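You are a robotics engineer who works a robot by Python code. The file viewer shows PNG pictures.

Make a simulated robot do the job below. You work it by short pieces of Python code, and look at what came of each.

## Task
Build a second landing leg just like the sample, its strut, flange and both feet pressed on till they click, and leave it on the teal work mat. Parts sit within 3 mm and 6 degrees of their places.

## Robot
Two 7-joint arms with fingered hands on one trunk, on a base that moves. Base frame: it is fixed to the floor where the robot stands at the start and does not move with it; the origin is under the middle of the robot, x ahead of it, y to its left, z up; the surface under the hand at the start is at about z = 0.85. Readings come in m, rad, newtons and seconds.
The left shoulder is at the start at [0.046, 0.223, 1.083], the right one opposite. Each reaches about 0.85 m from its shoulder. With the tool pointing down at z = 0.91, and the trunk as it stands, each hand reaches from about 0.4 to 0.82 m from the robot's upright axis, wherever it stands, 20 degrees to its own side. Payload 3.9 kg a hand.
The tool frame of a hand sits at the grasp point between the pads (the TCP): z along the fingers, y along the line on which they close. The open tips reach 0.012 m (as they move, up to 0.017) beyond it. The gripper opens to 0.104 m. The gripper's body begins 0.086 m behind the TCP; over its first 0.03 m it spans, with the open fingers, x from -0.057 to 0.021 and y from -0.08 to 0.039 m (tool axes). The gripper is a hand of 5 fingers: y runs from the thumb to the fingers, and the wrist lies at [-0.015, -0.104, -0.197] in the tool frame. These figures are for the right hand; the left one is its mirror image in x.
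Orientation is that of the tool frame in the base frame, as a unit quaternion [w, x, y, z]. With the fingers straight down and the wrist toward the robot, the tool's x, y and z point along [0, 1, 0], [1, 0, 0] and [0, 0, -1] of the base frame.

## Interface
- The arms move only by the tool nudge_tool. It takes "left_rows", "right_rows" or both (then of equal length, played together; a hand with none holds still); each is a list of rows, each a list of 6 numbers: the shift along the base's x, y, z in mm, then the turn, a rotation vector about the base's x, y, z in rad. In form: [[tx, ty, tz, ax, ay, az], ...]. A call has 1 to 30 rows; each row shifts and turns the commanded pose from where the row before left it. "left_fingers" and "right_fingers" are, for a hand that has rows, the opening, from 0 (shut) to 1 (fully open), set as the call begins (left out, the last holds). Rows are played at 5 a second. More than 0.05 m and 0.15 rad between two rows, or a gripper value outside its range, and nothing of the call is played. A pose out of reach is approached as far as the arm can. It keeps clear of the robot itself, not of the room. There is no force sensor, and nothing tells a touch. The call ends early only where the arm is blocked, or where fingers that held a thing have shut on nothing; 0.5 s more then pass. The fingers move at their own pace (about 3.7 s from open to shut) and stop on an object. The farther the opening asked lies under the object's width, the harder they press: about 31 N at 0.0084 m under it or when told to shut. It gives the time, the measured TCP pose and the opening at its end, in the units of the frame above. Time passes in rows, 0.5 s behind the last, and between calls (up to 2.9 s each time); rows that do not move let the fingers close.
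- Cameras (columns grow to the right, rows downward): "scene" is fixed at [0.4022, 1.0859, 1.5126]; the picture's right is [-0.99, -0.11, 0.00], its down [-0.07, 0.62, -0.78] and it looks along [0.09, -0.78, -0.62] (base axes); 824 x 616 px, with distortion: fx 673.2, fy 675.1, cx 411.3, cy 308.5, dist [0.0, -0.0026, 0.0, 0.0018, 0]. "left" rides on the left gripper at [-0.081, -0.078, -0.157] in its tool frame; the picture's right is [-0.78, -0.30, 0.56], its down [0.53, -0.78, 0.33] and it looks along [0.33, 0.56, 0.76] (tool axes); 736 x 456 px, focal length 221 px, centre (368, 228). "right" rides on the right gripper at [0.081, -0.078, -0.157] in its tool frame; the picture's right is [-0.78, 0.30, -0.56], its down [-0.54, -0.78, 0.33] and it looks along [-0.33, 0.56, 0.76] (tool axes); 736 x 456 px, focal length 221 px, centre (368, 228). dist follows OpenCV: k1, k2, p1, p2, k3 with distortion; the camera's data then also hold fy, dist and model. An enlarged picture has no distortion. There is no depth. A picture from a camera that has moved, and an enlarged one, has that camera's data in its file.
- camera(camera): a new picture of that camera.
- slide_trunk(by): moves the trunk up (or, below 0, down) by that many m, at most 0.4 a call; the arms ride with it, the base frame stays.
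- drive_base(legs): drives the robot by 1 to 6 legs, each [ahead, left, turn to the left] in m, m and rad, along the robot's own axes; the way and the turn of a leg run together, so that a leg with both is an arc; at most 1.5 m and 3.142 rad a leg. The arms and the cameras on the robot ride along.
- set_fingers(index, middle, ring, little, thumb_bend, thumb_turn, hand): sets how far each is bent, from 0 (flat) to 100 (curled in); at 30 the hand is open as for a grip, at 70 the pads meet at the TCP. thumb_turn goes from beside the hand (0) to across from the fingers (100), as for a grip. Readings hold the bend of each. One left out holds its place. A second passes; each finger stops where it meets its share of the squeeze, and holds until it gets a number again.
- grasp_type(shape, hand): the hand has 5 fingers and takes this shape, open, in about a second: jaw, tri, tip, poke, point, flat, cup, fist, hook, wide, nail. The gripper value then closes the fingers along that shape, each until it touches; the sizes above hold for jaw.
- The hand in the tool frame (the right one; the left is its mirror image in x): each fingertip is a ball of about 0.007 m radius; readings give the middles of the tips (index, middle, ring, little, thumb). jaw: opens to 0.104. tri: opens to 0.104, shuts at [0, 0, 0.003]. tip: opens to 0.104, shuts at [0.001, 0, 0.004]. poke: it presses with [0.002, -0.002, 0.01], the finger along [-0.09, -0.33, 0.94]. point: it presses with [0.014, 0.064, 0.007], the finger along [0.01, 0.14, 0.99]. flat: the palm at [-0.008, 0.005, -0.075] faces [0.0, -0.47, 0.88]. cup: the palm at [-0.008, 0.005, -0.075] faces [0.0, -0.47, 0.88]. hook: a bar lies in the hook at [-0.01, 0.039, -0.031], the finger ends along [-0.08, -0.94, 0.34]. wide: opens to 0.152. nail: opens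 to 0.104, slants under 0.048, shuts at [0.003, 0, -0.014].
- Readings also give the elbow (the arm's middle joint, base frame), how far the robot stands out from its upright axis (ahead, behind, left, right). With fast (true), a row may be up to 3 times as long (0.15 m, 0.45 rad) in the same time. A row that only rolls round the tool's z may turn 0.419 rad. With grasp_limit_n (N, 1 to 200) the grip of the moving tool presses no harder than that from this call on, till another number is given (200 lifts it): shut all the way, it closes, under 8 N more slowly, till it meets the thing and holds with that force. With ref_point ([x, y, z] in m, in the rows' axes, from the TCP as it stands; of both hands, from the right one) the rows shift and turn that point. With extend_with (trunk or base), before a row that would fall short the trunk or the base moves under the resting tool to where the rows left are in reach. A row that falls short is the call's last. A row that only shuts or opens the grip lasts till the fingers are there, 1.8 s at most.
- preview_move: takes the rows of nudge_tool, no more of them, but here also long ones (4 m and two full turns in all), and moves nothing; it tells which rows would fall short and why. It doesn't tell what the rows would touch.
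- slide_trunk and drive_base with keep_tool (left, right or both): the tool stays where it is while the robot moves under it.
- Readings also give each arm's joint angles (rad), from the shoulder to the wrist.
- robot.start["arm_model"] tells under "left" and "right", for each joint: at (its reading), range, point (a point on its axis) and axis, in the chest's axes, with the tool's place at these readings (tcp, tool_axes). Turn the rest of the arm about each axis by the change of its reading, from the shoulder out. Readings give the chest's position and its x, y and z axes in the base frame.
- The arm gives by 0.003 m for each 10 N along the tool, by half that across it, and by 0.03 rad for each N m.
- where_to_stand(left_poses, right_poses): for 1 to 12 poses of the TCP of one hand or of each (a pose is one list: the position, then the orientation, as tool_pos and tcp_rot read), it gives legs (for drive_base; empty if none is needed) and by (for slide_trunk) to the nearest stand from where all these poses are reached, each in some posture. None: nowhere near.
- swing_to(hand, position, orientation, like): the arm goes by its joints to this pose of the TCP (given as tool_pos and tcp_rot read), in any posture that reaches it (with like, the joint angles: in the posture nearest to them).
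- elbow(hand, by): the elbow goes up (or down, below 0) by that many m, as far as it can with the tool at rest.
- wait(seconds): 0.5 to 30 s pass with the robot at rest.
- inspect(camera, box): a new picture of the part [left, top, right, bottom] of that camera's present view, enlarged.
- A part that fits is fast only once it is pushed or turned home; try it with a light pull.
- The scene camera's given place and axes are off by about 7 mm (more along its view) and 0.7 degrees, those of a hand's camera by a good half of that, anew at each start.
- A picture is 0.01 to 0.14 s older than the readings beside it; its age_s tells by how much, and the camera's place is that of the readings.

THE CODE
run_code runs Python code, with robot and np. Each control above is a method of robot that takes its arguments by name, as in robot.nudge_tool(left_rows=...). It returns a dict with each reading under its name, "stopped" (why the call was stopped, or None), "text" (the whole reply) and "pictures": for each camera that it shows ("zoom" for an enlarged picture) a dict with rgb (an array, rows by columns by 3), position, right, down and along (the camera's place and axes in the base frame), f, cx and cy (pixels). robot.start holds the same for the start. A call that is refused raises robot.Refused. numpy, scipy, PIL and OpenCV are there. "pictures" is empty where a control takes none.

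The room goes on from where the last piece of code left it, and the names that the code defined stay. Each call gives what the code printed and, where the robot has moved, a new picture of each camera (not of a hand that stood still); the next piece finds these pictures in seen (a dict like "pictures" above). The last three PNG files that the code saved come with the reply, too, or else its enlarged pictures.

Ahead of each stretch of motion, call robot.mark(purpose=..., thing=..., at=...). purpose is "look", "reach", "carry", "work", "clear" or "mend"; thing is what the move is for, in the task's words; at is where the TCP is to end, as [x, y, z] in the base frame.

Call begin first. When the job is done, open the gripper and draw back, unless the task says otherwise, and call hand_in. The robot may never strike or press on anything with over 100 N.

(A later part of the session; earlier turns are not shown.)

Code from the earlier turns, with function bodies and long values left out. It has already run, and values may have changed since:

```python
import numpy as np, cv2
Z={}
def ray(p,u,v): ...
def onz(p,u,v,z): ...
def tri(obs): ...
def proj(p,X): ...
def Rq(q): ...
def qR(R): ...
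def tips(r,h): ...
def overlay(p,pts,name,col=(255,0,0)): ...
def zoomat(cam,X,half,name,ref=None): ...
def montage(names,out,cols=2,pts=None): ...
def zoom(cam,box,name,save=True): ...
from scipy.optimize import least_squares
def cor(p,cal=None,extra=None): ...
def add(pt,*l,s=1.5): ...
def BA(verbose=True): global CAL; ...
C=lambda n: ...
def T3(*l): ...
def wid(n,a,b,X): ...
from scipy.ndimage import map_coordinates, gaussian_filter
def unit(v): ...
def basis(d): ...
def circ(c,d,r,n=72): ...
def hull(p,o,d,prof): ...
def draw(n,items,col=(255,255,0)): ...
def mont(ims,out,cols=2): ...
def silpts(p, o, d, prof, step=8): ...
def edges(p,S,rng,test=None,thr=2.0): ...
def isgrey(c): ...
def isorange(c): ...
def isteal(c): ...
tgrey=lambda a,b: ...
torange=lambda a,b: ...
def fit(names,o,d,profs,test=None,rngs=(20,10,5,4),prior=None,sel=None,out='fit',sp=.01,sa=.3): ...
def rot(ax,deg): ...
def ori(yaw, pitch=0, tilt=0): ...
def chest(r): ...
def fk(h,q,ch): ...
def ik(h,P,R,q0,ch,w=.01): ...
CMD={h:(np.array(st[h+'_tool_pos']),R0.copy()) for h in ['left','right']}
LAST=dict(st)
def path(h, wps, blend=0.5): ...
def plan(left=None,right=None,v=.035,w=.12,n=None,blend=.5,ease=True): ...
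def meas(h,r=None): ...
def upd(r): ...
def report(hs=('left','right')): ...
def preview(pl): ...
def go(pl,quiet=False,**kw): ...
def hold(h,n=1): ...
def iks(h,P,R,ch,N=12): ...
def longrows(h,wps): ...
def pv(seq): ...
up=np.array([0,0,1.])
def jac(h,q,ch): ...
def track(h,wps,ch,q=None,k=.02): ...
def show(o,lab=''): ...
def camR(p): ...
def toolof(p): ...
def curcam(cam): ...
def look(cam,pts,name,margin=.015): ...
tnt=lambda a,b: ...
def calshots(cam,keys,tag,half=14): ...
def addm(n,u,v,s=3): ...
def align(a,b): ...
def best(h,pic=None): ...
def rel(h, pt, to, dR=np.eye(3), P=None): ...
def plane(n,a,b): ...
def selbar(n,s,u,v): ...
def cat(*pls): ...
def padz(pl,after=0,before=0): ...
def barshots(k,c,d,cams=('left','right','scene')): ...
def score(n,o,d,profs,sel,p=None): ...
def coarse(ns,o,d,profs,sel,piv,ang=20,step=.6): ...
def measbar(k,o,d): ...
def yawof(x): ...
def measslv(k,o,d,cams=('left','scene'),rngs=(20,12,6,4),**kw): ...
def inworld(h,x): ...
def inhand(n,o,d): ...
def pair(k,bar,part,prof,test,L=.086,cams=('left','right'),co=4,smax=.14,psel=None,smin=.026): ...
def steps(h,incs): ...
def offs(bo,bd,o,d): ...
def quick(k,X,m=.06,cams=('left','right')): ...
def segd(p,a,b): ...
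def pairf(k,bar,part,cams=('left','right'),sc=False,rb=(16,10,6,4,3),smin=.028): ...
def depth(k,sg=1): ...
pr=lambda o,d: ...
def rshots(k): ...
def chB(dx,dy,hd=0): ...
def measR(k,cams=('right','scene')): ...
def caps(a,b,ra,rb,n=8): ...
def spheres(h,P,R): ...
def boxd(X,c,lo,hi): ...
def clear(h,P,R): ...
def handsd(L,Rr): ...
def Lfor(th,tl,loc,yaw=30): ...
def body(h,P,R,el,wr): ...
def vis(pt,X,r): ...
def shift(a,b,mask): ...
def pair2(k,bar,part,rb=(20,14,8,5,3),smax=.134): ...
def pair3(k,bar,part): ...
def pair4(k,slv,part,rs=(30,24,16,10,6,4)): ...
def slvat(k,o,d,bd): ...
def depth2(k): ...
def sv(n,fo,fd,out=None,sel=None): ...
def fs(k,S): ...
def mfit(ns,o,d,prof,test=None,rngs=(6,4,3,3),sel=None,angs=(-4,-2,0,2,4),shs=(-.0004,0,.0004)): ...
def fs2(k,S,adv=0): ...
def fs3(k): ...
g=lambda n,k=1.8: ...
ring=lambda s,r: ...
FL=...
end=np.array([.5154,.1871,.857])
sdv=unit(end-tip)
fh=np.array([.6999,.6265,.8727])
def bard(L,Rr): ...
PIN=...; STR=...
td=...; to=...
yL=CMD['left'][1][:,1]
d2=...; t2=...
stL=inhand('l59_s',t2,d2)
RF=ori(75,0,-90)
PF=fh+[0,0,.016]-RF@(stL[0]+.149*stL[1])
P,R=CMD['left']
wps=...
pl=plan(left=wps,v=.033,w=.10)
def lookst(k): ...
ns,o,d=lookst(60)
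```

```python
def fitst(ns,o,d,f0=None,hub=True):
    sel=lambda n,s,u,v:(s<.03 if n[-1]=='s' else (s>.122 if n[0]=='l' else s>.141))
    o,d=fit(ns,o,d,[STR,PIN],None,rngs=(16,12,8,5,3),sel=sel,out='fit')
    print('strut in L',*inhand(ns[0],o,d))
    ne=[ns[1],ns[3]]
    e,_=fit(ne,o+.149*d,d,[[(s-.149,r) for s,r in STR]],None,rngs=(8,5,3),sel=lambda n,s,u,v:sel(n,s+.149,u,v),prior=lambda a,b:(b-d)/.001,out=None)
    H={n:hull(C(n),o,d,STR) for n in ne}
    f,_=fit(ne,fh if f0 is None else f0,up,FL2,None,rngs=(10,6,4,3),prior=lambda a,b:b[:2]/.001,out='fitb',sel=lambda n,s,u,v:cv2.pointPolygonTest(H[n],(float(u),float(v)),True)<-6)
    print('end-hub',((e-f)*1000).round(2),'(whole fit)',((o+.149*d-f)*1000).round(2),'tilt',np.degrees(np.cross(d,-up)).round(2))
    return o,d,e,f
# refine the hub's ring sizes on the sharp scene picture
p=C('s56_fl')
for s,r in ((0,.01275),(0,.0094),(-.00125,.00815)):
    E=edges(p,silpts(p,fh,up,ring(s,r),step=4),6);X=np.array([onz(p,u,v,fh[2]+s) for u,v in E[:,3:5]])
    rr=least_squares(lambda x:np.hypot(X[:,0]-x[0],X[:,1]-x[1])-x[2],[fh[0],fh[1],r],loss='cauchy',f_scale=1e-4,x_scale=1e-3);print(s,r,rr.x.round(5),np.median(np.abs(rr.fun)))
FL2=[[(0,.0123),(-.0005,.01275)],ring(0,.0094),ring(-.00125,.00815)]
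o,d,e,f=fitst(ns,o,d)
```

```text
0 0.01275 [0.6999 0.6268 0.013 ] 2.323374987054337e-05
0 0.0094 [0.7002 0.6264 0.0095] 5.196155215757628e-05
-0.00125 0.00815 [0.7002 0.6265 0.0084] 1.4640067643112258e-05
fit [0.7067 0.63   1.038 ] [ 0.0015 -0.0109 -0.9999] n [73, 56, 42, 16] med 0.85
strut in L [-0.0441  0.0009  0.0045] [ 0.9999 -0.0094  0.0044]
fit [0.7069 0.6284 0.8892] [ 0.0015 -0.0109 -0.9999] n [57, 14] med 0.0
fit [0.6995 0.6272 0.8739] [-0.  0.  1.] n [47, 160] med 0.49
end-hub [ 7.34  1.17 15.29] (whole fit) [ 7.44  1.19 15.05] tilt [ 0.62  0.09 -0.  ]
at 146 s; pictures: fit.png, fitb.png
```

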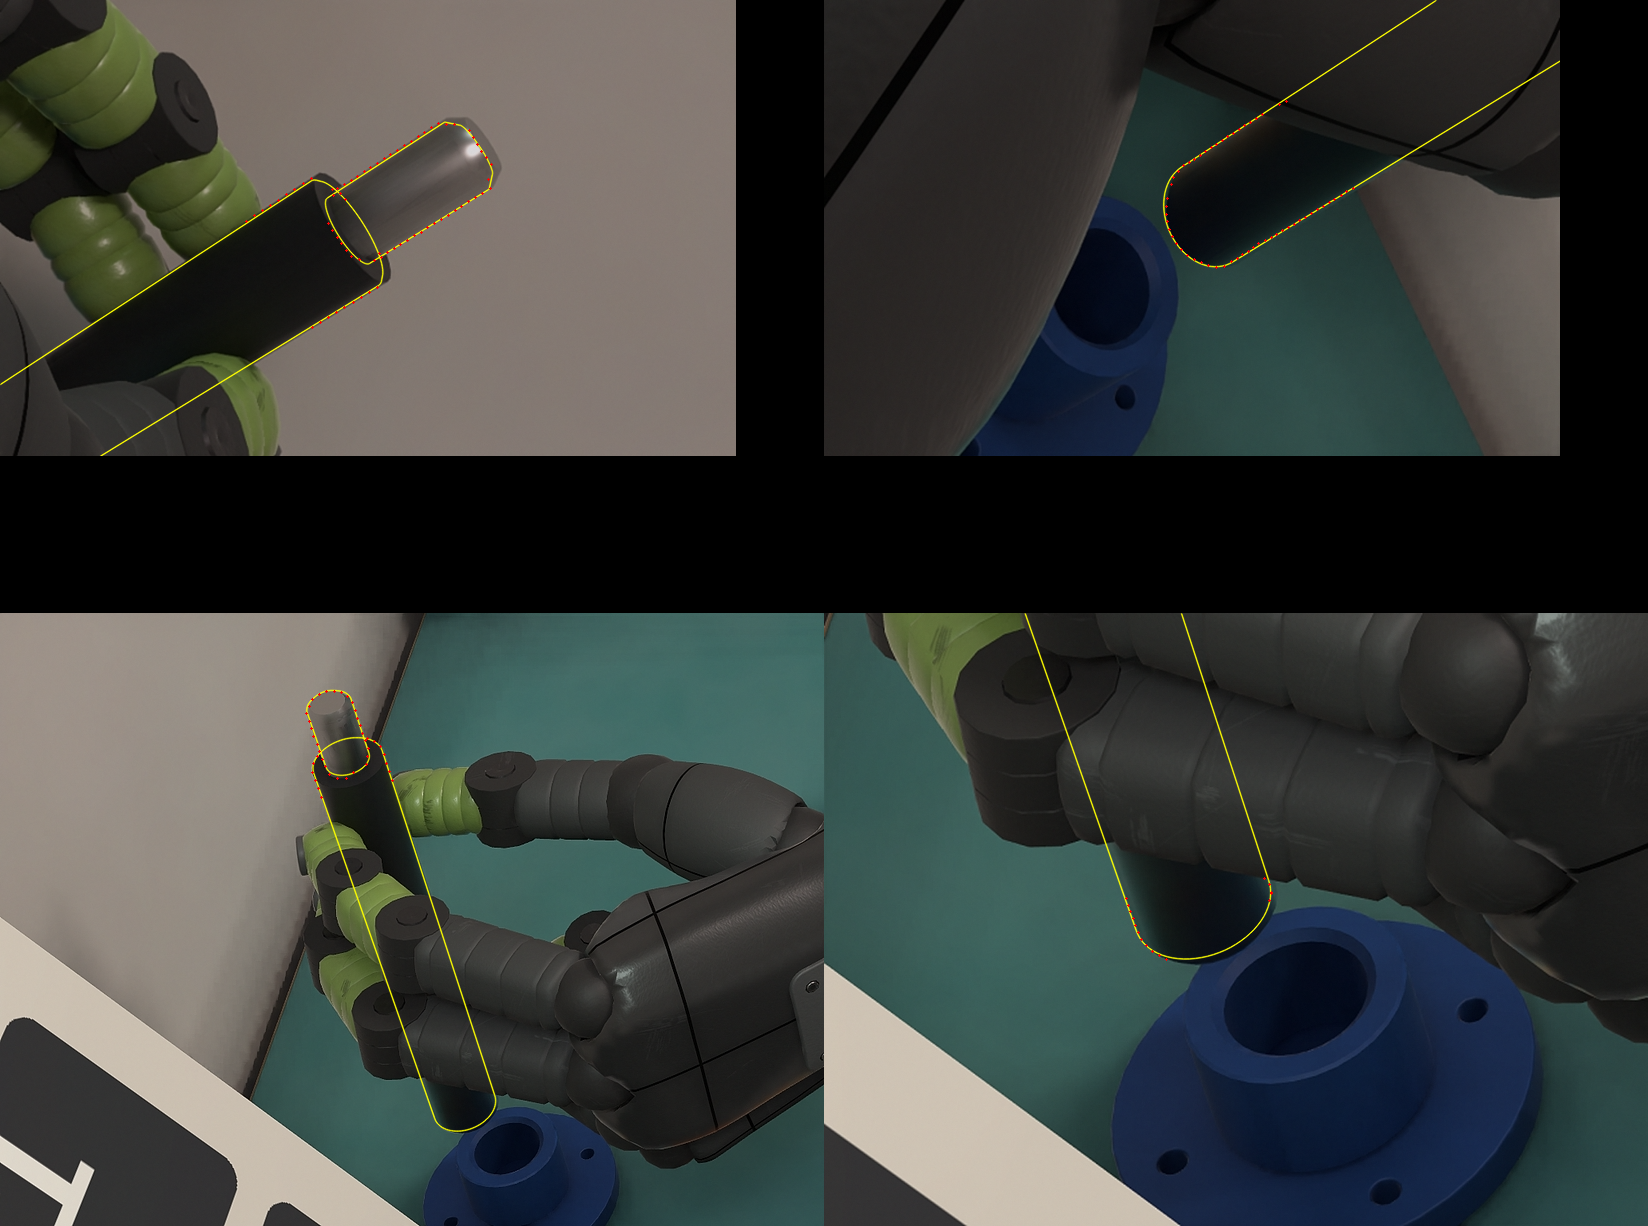

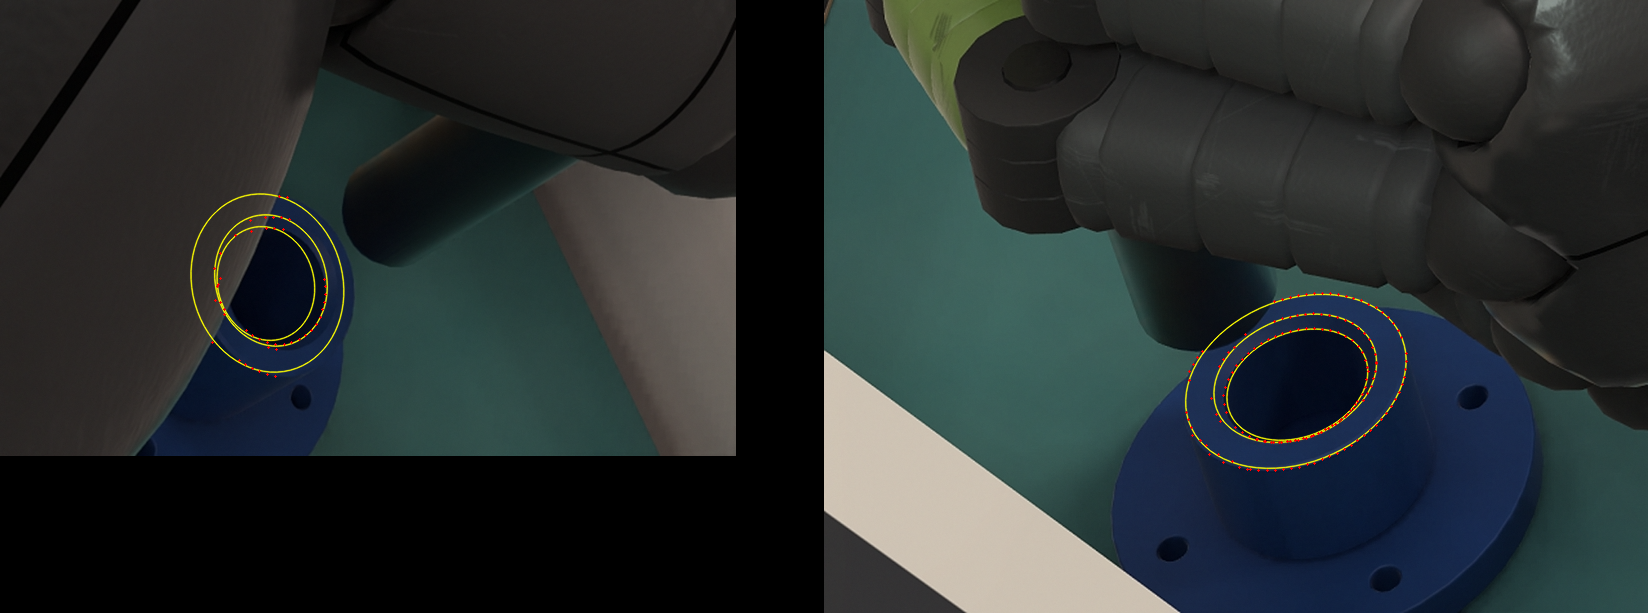

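```python
STR=[(0.020,0.0078),(0.0202,0.008),(0.1485,0.008),(0.150,0.0068)];PIN=[(0,.0036),(.0015,.005),(.020,.005)]
FL2=[[(0,.0125),(-.0005,.013)],ring(0,.0096),ring(-.0012,.0084)]
def fitst(ns,o,d,f0):
    sel=lambda n,s,u,v:(s<.031 if n[-1]=='s' else (s>.122 if n[0]=='l' else s>.141))
    o,d=fit(ns,o,d,[STR,PIN],None,rngs=(16,12,8,5,3),sel=sel,out='fit')
    print('strut in L',*inhand(ns[0],o,d))
    ne=[ns[1],ns[3]]
    e,_=fit(ne,o+.15*d,d,[[(s-.15,r) for s,r in STR]],None,rngs=(8,5,3),sel=lambda n,s,u,v:sel(n,s+.15,u,v),prior=lambda a,b:(b-d)/.001,out=None)
    H={n:hull(C(n),o,d,STR) for n in ne}
    def blue(n,u,v):
        im=Z[n]['rgb'];u=int(np.clip(u,6,im.shape[1]-7));v=int(np.clip(v,6,im.shape[0]-7));w=im[v-6:v+7,u-6:u+7].astype(float);return (w[...,0]<.8*w[...,2]+2).mean()>.95
    f,_=fit(ne,f0,up,FL2,None,rngs=(6,4,3),prior=lambda a,b:b[:2]/.001,out='fitb',sel=lambda n,s,u,v:blue(n,u,v) and cv2.pointPolygonTest(H[n],(float(u),float(v)),True)<-6)
    print('end-hub',((e-f)*1000).round(2),'(whole fit)',((o+.15*d-f)*1000).round(2),'tilt',np.degrees(np.cross(d,-up)).round(2))
    return o,d,e,f
f0,er=T3(('l60_e',276,287),('s60_e',472,385));print(f0,er)
o,d,e,f=fitst(ns,o-.001*d,d,f0+[0,0,.0012])
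```

```text
[0.7006 0.6264 0.8719] [0.7, 0.7]
fit [0.7068 0.6301 1.0387] [-0.0034 -0.0102 -0.9999] n [76, 29, 41, 31] med 0.41
strut in L [-0.0448  0.001   0.0045] [ 1.     -0.01   -0.0005]
fit [0.7063 0.6286 0.8887] [-0.0034 -0.0102 -0.9999] n [30, 31] med 0.01
fit [0.6996 0.6275 0.8741] [ 0. -0.  1.] n [35, 159] med 0.3
end-hub [ 6.69  1.15 14.6 ] (whole fit) [ 6.69  1.15 14.62] tilt [ 0.58 -0.19  0.  ]
at 146 s; pictures: fit.png, fitb.png
```

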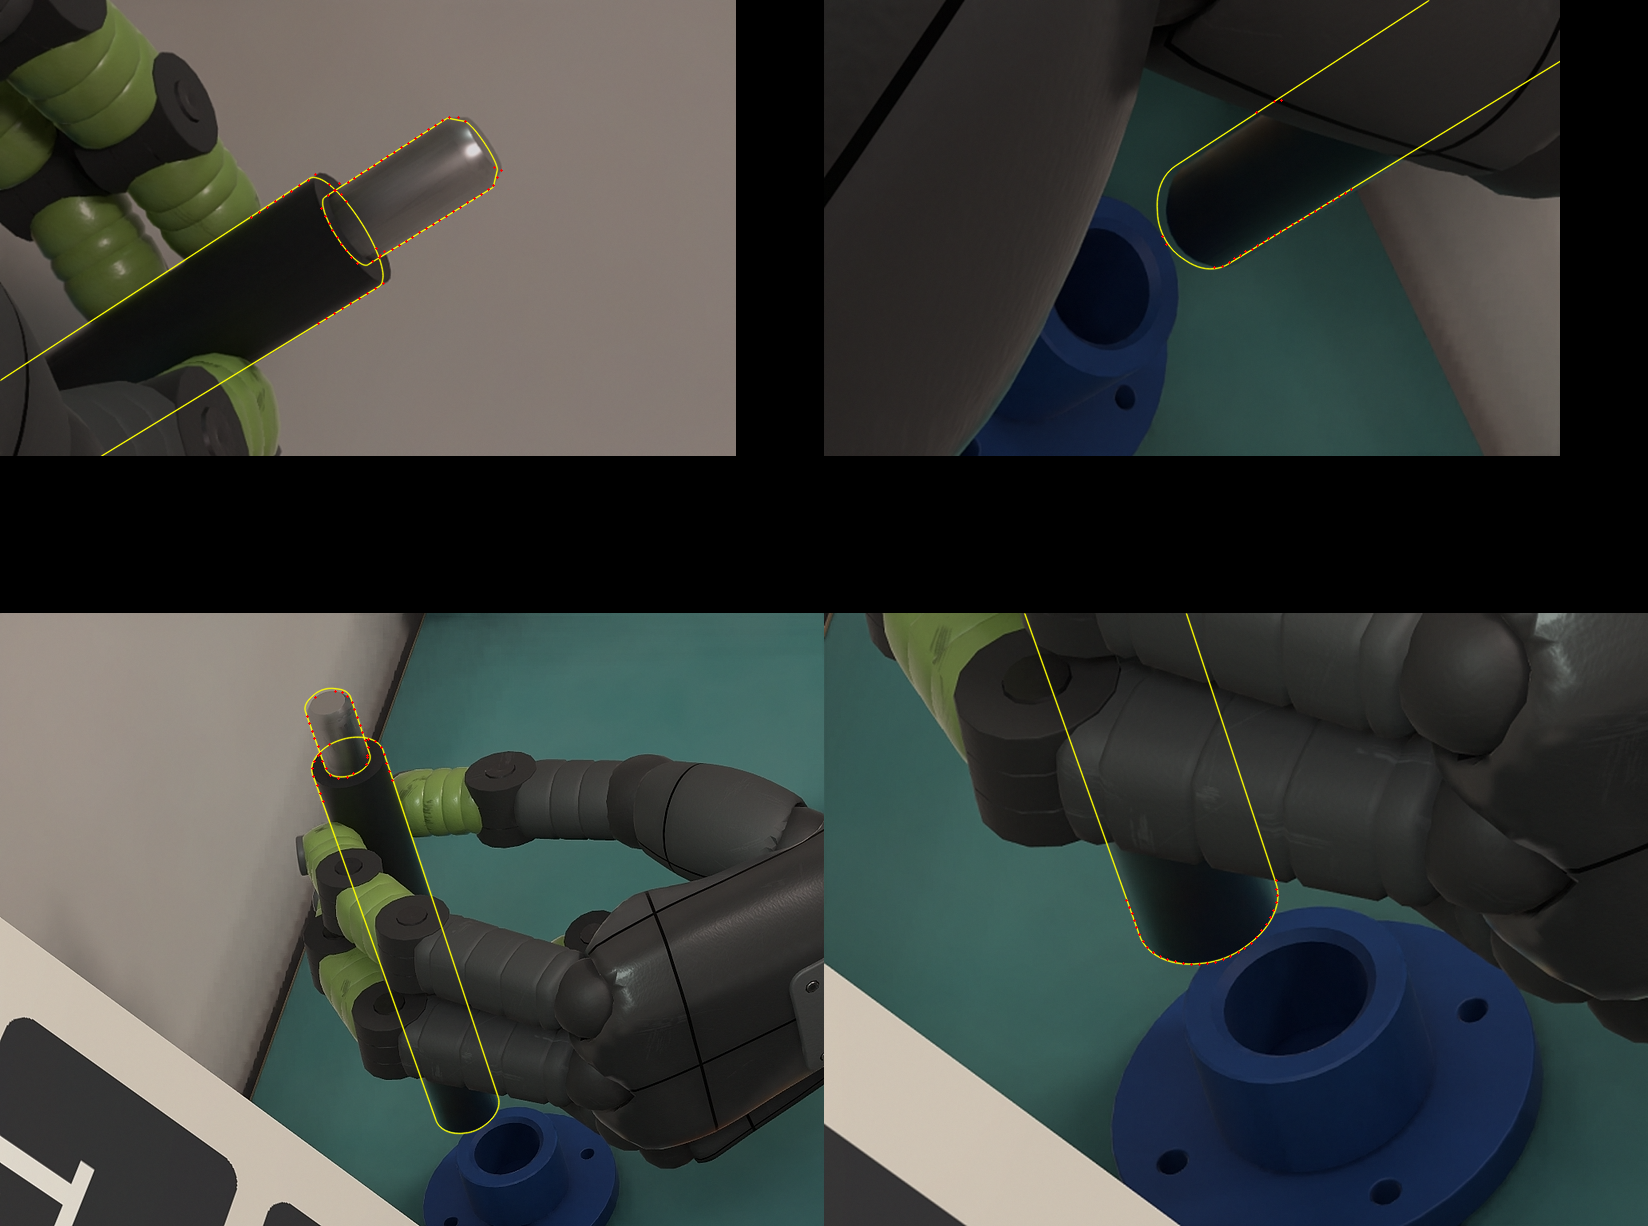

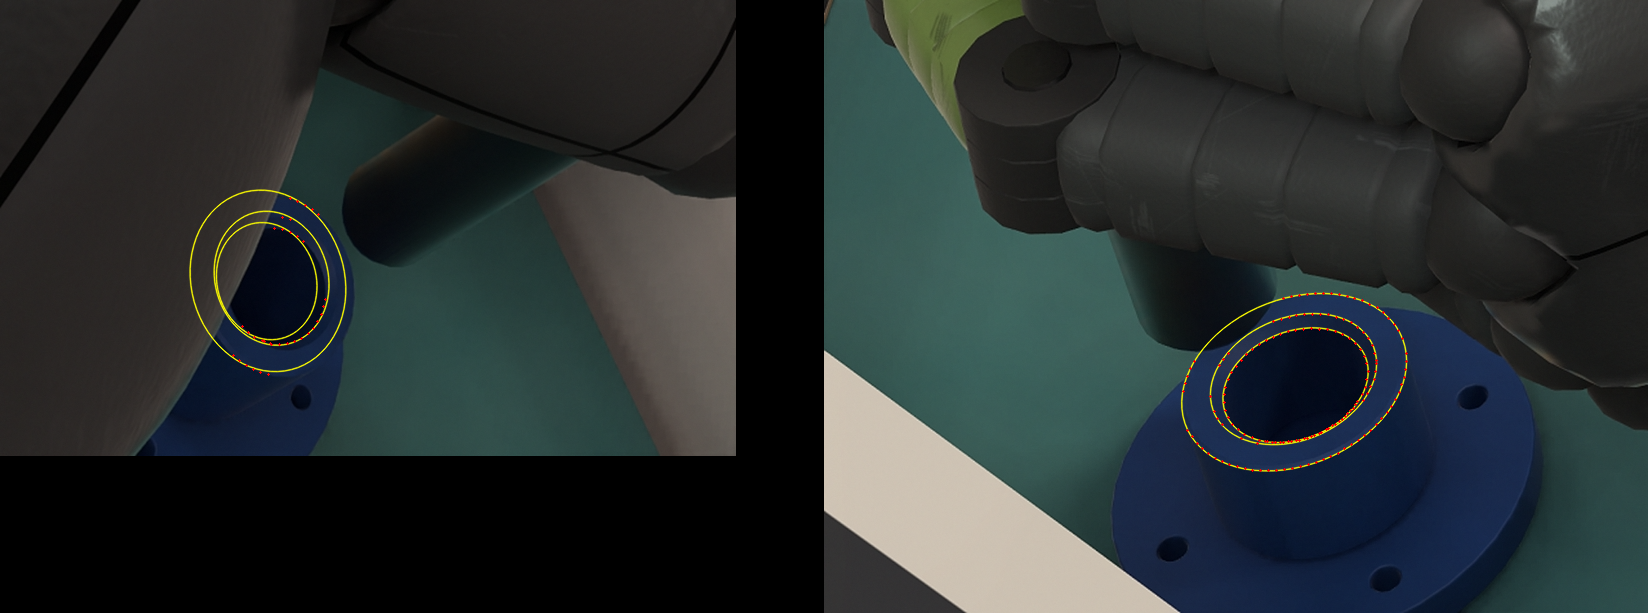

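```python
def blue(n,u,v):
    im=Z[n]['rgb'];u=int(np.clip(u,6,im.shape[1]-7));v=int(np.clip(v,6,im.shape[0]-7));w=im[v-6:v+7,u-6:u+7].astype(float);return (w[...,0]<.8*w[...,2]+2).mean()>.95
def fit2d(n,o,d,profs,sel,span=14,test=None):
    # slide the outline over the picture, best summed edge strength, then refine
    p=C(n);S=np.concatenate([silpts(p,o,d,pr,step=4) for pr in profs]);S=S[[sel(n,(s[:3]-o)@d,s[3],s[4]) for s in S]]
    gi=gaussian_filter(p['rgb'].astype(float),(1,1,0))
    def sc(du,dv):
        U=S[:,3:5]+[du,dv];a=U+S[:,5:7];b=U-S[:,5:7]
        D=np.stack([map_coordinates(gi[...,k],[a[:,1],a[:,0]],order=1,mode='nearest')-map_coordinates(gi[...,k],[b[:,1],b[:,0]],order=1,mode='nearest') for k in range(3)],1)
        return np.sqrt(np.linalg.norm(D,axis=1)).mean()
    b=max((sc(u,v),u,v) for u in range(-span,span+1) for v in range(-span,span+1))
    b=max((sc(b[1]+u,b[2]+v),b[1]+u,b[2]+v) for u in np.arange(-1,1.1,.25) for v in np.arange(-1,1.1,.25))
    c=proj(p,o)[0]+b[1:];return (n,c[0],c[1]),S[:,3:5]+b[1:]
def rel2(ne,o,d,f0):
    e0=o+.15*d;H={n:hull(C(n),o,d,STR) for n in ne}
    A=[fit2d(n,e0,d,[[(s-.15,r) for s,r in STR]],lambda n,s,u,v:s>(-.028 if n[0]=='l' else -.009)) for n in ne]
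    B=[fit2d(n,f0,up,FL2,lambda n,s,u,v:blue(n,u,v) and cv2.pointPolygonTest(H[n],(float(u),float(v)),True)<-6) for n in ne]
    e,ee=T3(*[a[0] for a in A]);f,fe=T3(*[a[0] for a in B]);ims=[]
    for n,a,b in zip(ne,A,B):
        im=g(n,2.).copy()
        for q in a[1]: cv2.circle(im,(int(round(q[0])),int(round(q[1]))),1,(255,0,0),-1)
        for q in b[1]: cv2.circle(im,(int(round(q[0])),int(round(q[1]))),1,(255,255,0),-1)
        ims.append(im)
    mont(ims,'m');print('end',e,ee,'hub',f,fe,'end-hub',((e-f)*1000).round(2));return e,f
fh=np.array([.7002,.6265,.8727])
e,f=rel2([ns[1],ns[3]],o,d,fh)
```

```text
end [0.7067 0.6284 0.8892] [0.6, 0.6] hub [0.7005 0.6266 0.8736] [0.6, 0.6] end-hub [ 6.27  1.76 15.57]
at 146 s; pictures: m.png
```

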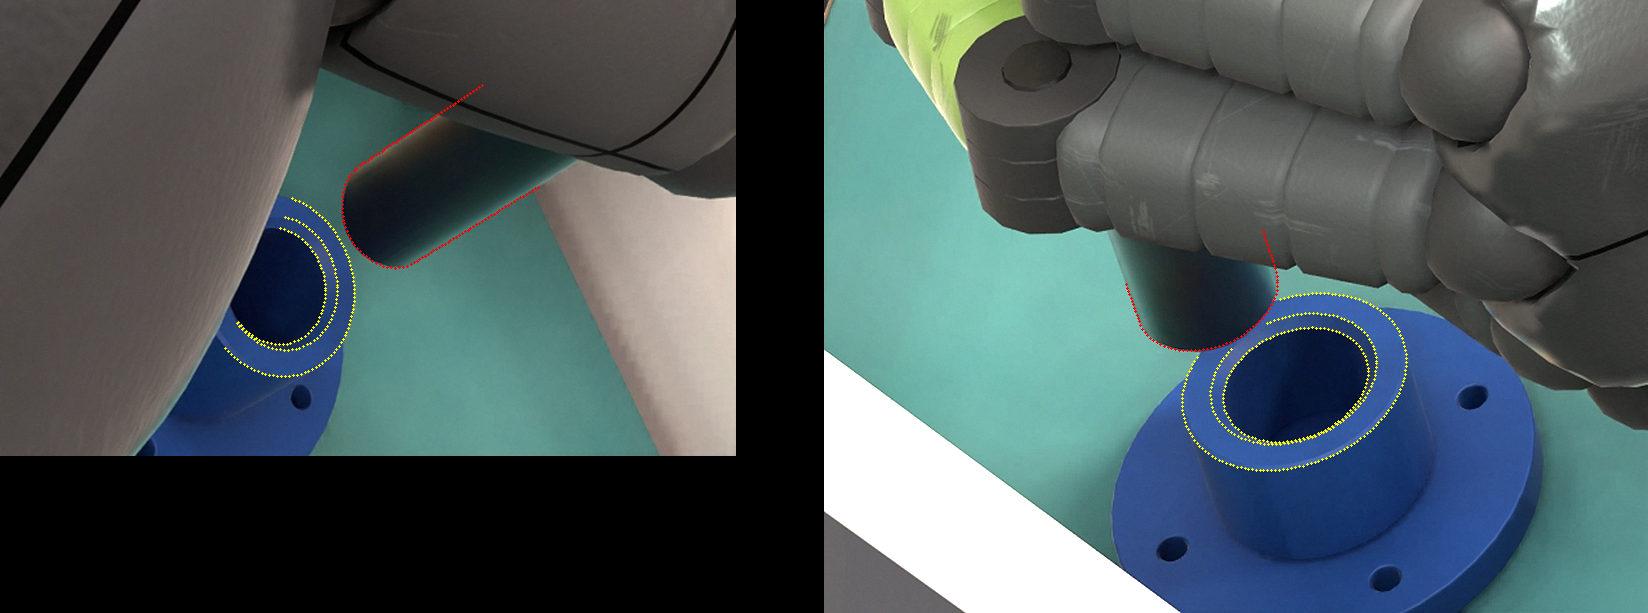

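```python
stL=inhand('l60_s',o,d)
wp=rel('left',e,f+[0,0,.0035],rot([1,0,0],.5)@rot([0,1,0],-.15),P=toolof(Z['l60_s'])[0])
print(pv([(wp,None),((wp[0]-[0,0,.032],wp[1]),None)]))
robot.mark(purpose='carry',thing='strut',at=(meas('left')[0]+wp[0]-CMD['left'][0]).tolist())
r=go(plan(left=[wp],n=5))
ns,o,d=lookst(61);e,f=rel2([ns[1],ns[3]],o,d,fh)
```

```text
every row is in reach
t 147.7 stopped None
left [0.6923 0.6276 0.9796] err mm [ 4.2  1.4 -2. ] deg [ 0.14  0.07 -0.27] w 0.0127 bend [67.0, 67.0, 100.0, 100.0, 65.0, 100.0] q [ 0.46  0.59 -0.16  1.3  -0.69 -0.38  2.84] elb [0.17 0.56 0.95]
end [0.6955 0.6278 0.8756] [0.1, 0.1] hub [0.7003 0.6263 0.8727] [0.1, 0.1] end-hub [-4.81  1.45  2.87]
at 148 s; pictures: scene, left, m.png
```

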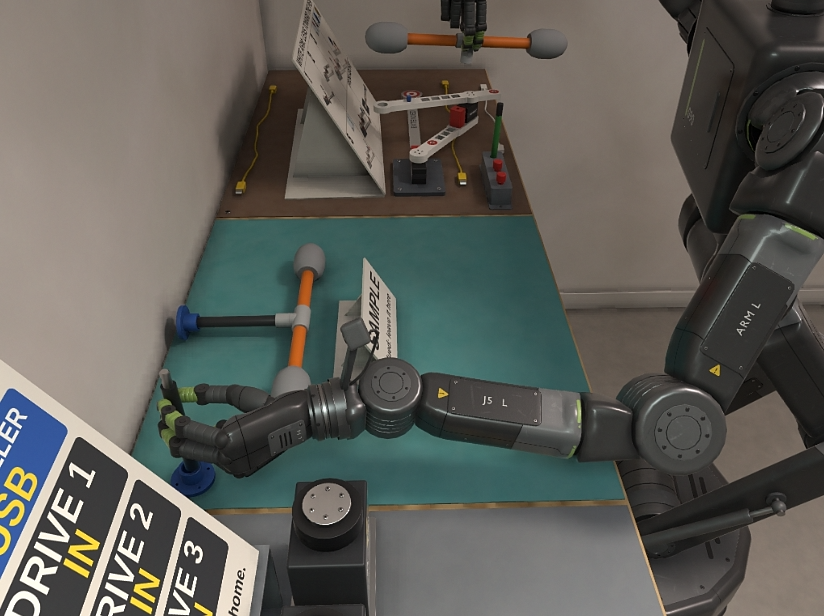

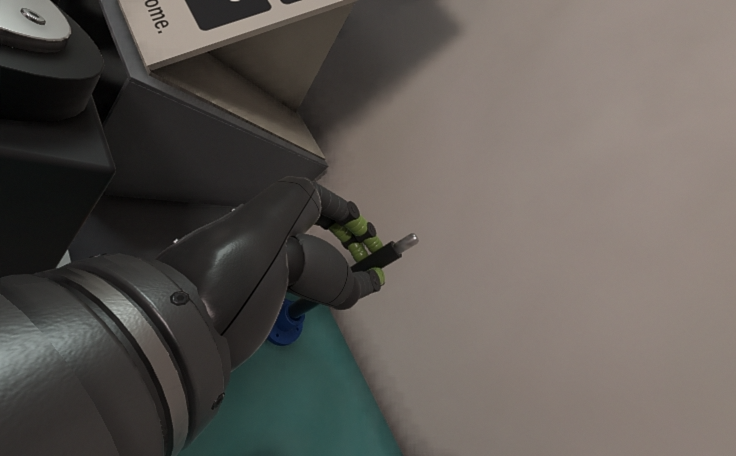

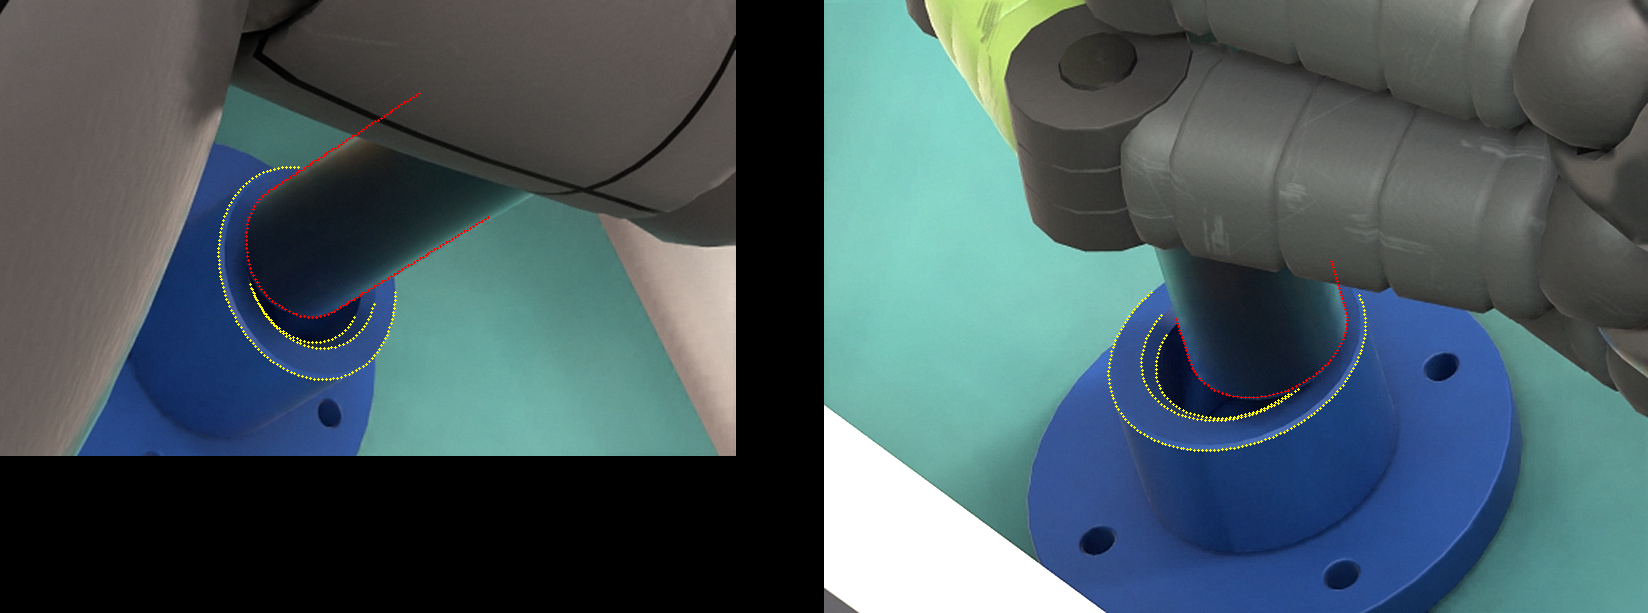

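```python
P,R=CMD['left']
r=go(plan(left=[(P+[.0043,-.0013,-.0012],R)],n=3))
ns,o,d=lookst(62);e,f=rel2([ns[1],ns[3]],o,d,fh);print(d)
```

```text
t 148.5 stopped None
left [0.6958 0.6257 0.9804] err mm [ 3.4  0.8 -0. ] deg [ 0.14  0.07 -0.27] w 0.0127 bend [67.0, 67.0, 100.0, 100.0, 65.0, 100.0] q [ 0.46  0.55 -0.1   1.29 -0.66 -0.35  2.74] elb [0.17 0.55 0.94]
end [0.6986 0.6261 0.8743] [0.4, 0.4] hub [0.6994 0.6273 0.8735] [0.5, 0.5] end-hub [-0.82 -1.26  0.85]
[-0.0016  0.0017 -1.    ]
at 149 s; pictures: scene, m.png
```

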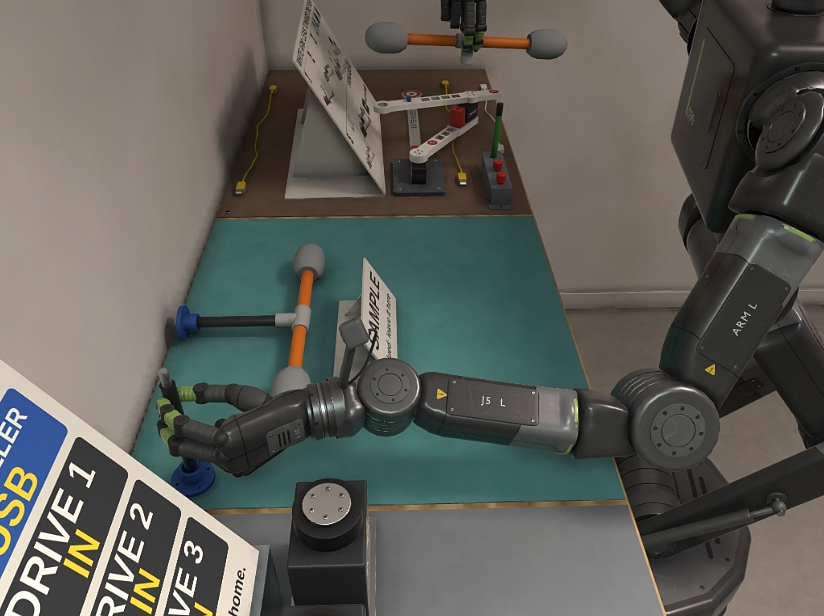

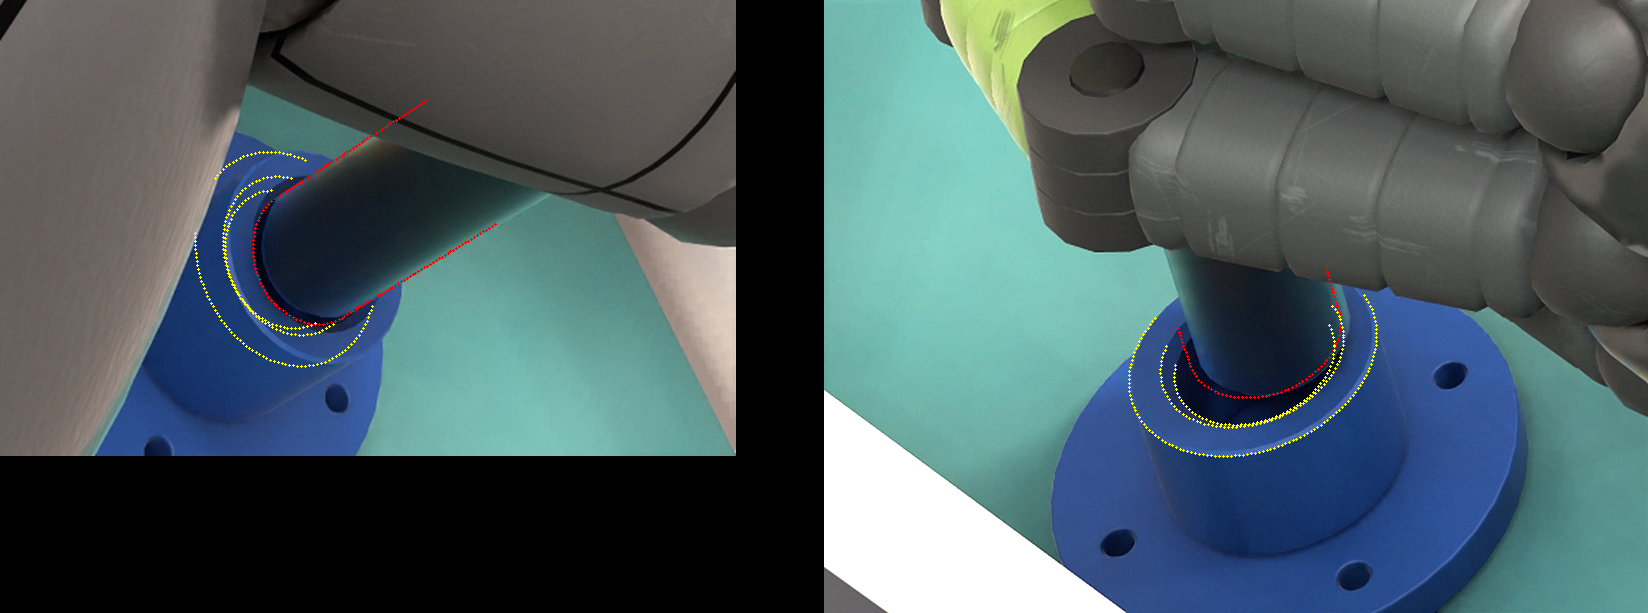

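```python
def fit2d(n,o,d,profs,sel,span=32,test=None):
    p=C(n);S0=np.concatenate([silpts(p,o,d,pr,step=4) for pr in profs]);gi=gaussian_filter(p['rgb'].astype(float),(1,1,0))
    def pick(du,dv): return S0[[sel(n,(s[:3]-o)@d,s[3]+du,s[4]+dv) for s in S0]]
    def sc(du,dv):
        U=S[:,3:5]+[du,dv];a=U+S[:,5:7];b=U-S[:,5:7]
        D=np.stack([map_coordinates(gi[...,k],[a[:,1],a[:,0]],order=1,mode='nearest')-map_coordinates(gi[...,k],[b[:,1],b[:,0]],order=1,mode='nearest') for k in range(3)],1)
        return np.sqrt(np.linalg.norm(D,axis=1)).mean()
    S=pick(0,0);b=max((sc(u,v),u,v) for u in range(-span,span+1) for v in range(-span,span+1))
    S=pick(*b[1:]);b=max((sc(b[1]+u,b[2]+v),b[1]+u,b[2]+v) for u in np.arange(-2,2.1,.25) for v in np.arange(-2,2.1,.25))
    c=proj(p,o)[0]+b[1:];return (n,c[0],c[1]),S[:,3:5]+b[1:],np.array(b[1:])
def rel2(ne,f0):
    P,R=toolof(Z[ne[0]]);o,d=P+R@stL[0],R@stL[1];e0=o+.15*d
    A=[fit2d(n,e0,d,[[(s-.15,r) for s,r in STR]],lambda n,s,u,v:s>(-.028 if n[0]=='l' else -.012),span=12 if n[0]=='l' else 32) for n in ne]
    H={n:(hull(C(n),o,d,STR)+a[2]).astype(np.float32) for n,a in zip(ne,A)}
    B=[fit2d(n,f0,up,FL2,lambda n,s,u,v:blue(n,u,v) and cv2.pointPolygonTest(H[n],(float(u),float(v)),True)<-6) for n in ne]
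    e,ee=T3(*[a[0] for a in A]);f,fe=T3(*[a[0] for a in B]);ims=[]
    for n,a,b in zip(ne,A,B):
        im=g(n,2.).copy()
        for q in a[1]: cv2.circle(im,(int(round(q[0])),int(round(q[1]))),1,(255,0,0),-1)
        for q in b[1]: cv2.circle(im,(int(round(q[0])),int(round(q[1]))),1,(255,255,0),-1)
        ims.append(im)
    mont(ims+[g(n,3.) for n in ne],'m');print('end',e,ee,'hub',f,fe,'end-hub',((e-f)*1000).round(2),[a[2] for a in A+B]);return e,f
e,f=rel2([ns[1],ns[3]],fh)
```

```text
end [0.6976 0.626  0.8751] [0.6, 0.6] hub [0.7005 0.6269 0.8746] [1.2, 1.2] end-hub [-2.9  -0.86  0.52] [array([-9.75, -6.25]), array([17., 15.]), array([ 21.5 , -10.25]), array([ 0.25, -0.25])]
at 149 s; pictures: m.png
```

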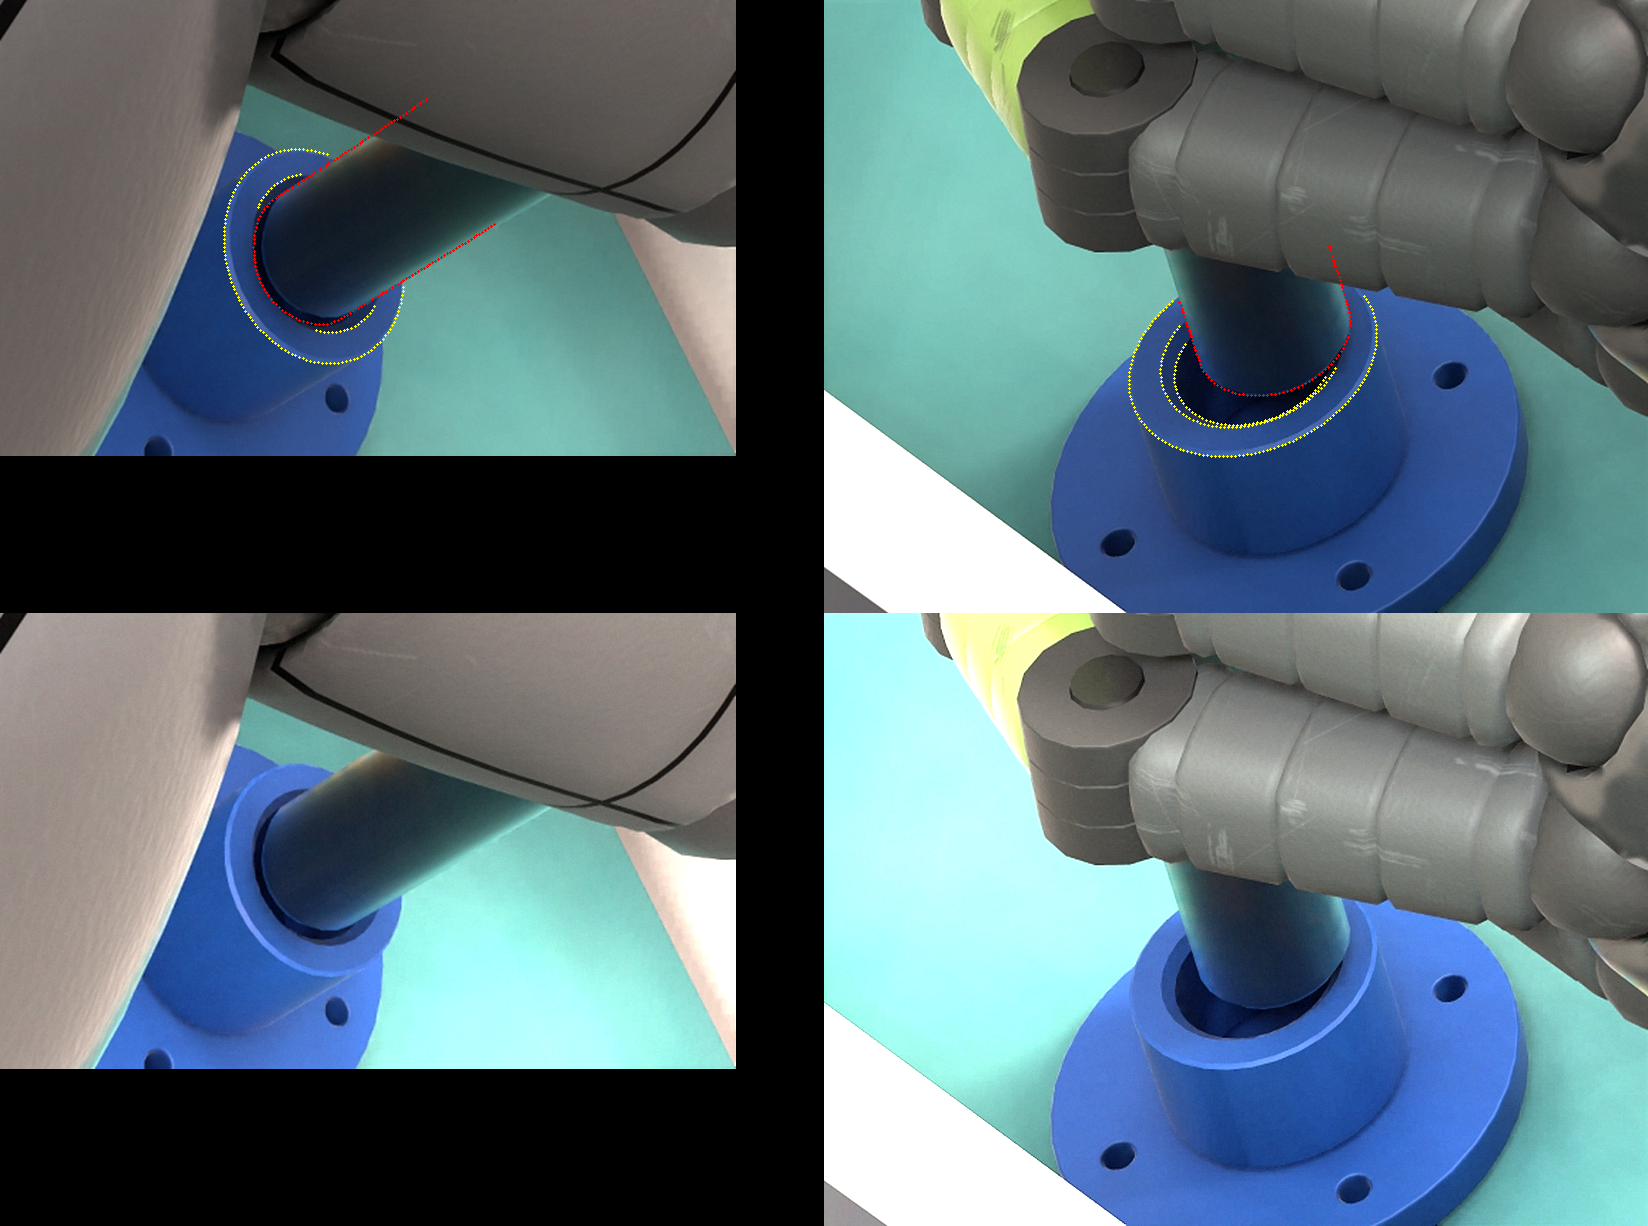

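```python
def endL(n):
    P,R=toolof(Z[n]);o,d=P+R@stL[0],R@stL[1];e0=o+.15*d
    a=fit2d(n,e0,d,[[(s-.15,r) for s,r in STR]],lambda n,s,u,v:s>-.028,span=12)
    c,dr=ray(C(n),*a[0][1:]);return R.T@(c+dr*((e0-c)@dr)-P)
eL=endL('l61_e');print(eL,endL('l60_e'))
def rel2(ne,f0):
    P,R=toolof(Z[ne[0]]);d=R@stL[1];e0=P+R@eL;o=e0-.15*d
    A=[fit2d(n,e0,d,[[(s-.15,r) for s,r in STR]],lambda n,s,u,v:s>(-.028 if n[0]=='l' else -.012),span=1 if n[0]=='l' else 36) for n in ne]
    H={n:(hull(C(n),o,d,STR)+a[2]).astype(np.float32) for n,a in zip(ne,A)}
    B=[fit2d(n,f0,up,FL2,lambda n,s,u,v:blue(n,u,v) and cv2.pointPolygonTest(H[n],(float(u),float(v)),True)<-6) for n in ne]
    e,ee=T3(*[a[0] for a in A]);f,fe=T3(*[a[0] for a in B]);ims=[]
    for n,a,b in zip(ne,A,B):
        im=g(n,2.).copy()
        for q in a[1]: cv2.circle(im,(int(round(q[0])),int(round(q[1]))),1,(255,0,0),-1)
        for q in b[1]: cv2.circle(im,(int(round(q[0])),int(round(q[1]))),1,(255,255,0),-1)
        ims.append(im)
    mont(ims,'m');print('end',e,ee,'hub',f,fe,'end-hub',((e-f)*1000).round(2),[a[2] for a in A+B]);return e,f
ns,o,d=lookst(62)
e,f=rel2([ns[1],ns[3]],fh)
```

```text
[0.1047 0.0009 0.0043] [ 0.1044 -0.0006  0.0054]
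end [0.6976 0.6262 0.8759] [1.1, 1.1] hub [0.7005 0.6268 0.8745] [1.2, 1.2] end-hub [-2.88 -0.59  1.39] [array([-2.  ,  1.75]), array([24.5,  8. ]), array([ 21.5, -10. ]), array([ 0.25, -0.25])]
at 149 s; pictures: m.png
```

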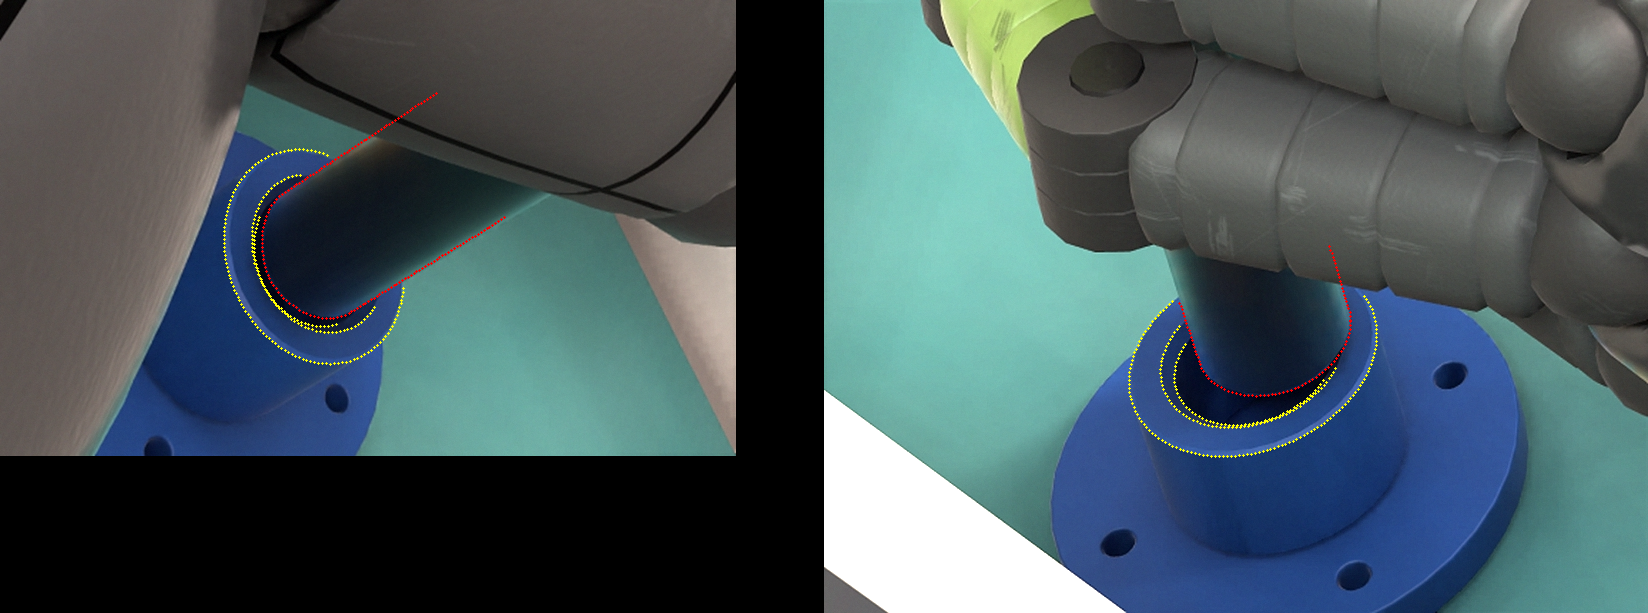

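```python
P,R=CMD['left']
r=go(plan(left=[(P+[.0027,.0007,-.0004],R)],n=2))
ns,o,d=lookst(63);e,f=rel2([ns[1],ns[3]],fh)
```

```text
t 149.5 stopped None
left [0.6977 0.6274 0.9812] err mm [2.6 1.8 1.2] deg [ 0.14  0.07 -0.27] w 0.0127 bend [67.0, 67.0, 100.0, 100.0, 65.0, 100.0] q [ 0.47  0.51 -0.05  1.27 -0.62 -0.31  2.64] elb [0.18 0.54 0.94]
end [0.701  0.6277 0.8775] [0.2, 0.2] hub [0.6998 0.6273 0.8742] [0.3, 0.3] end-hub [1.21 0.37 3.24] [array([-0.25,  0.25]), array([16.5, -8.5]), array([  6.  , -11.25]), array([ 0.  , -0.25])]
at 149 s; pictures: scene, left, m.png
```

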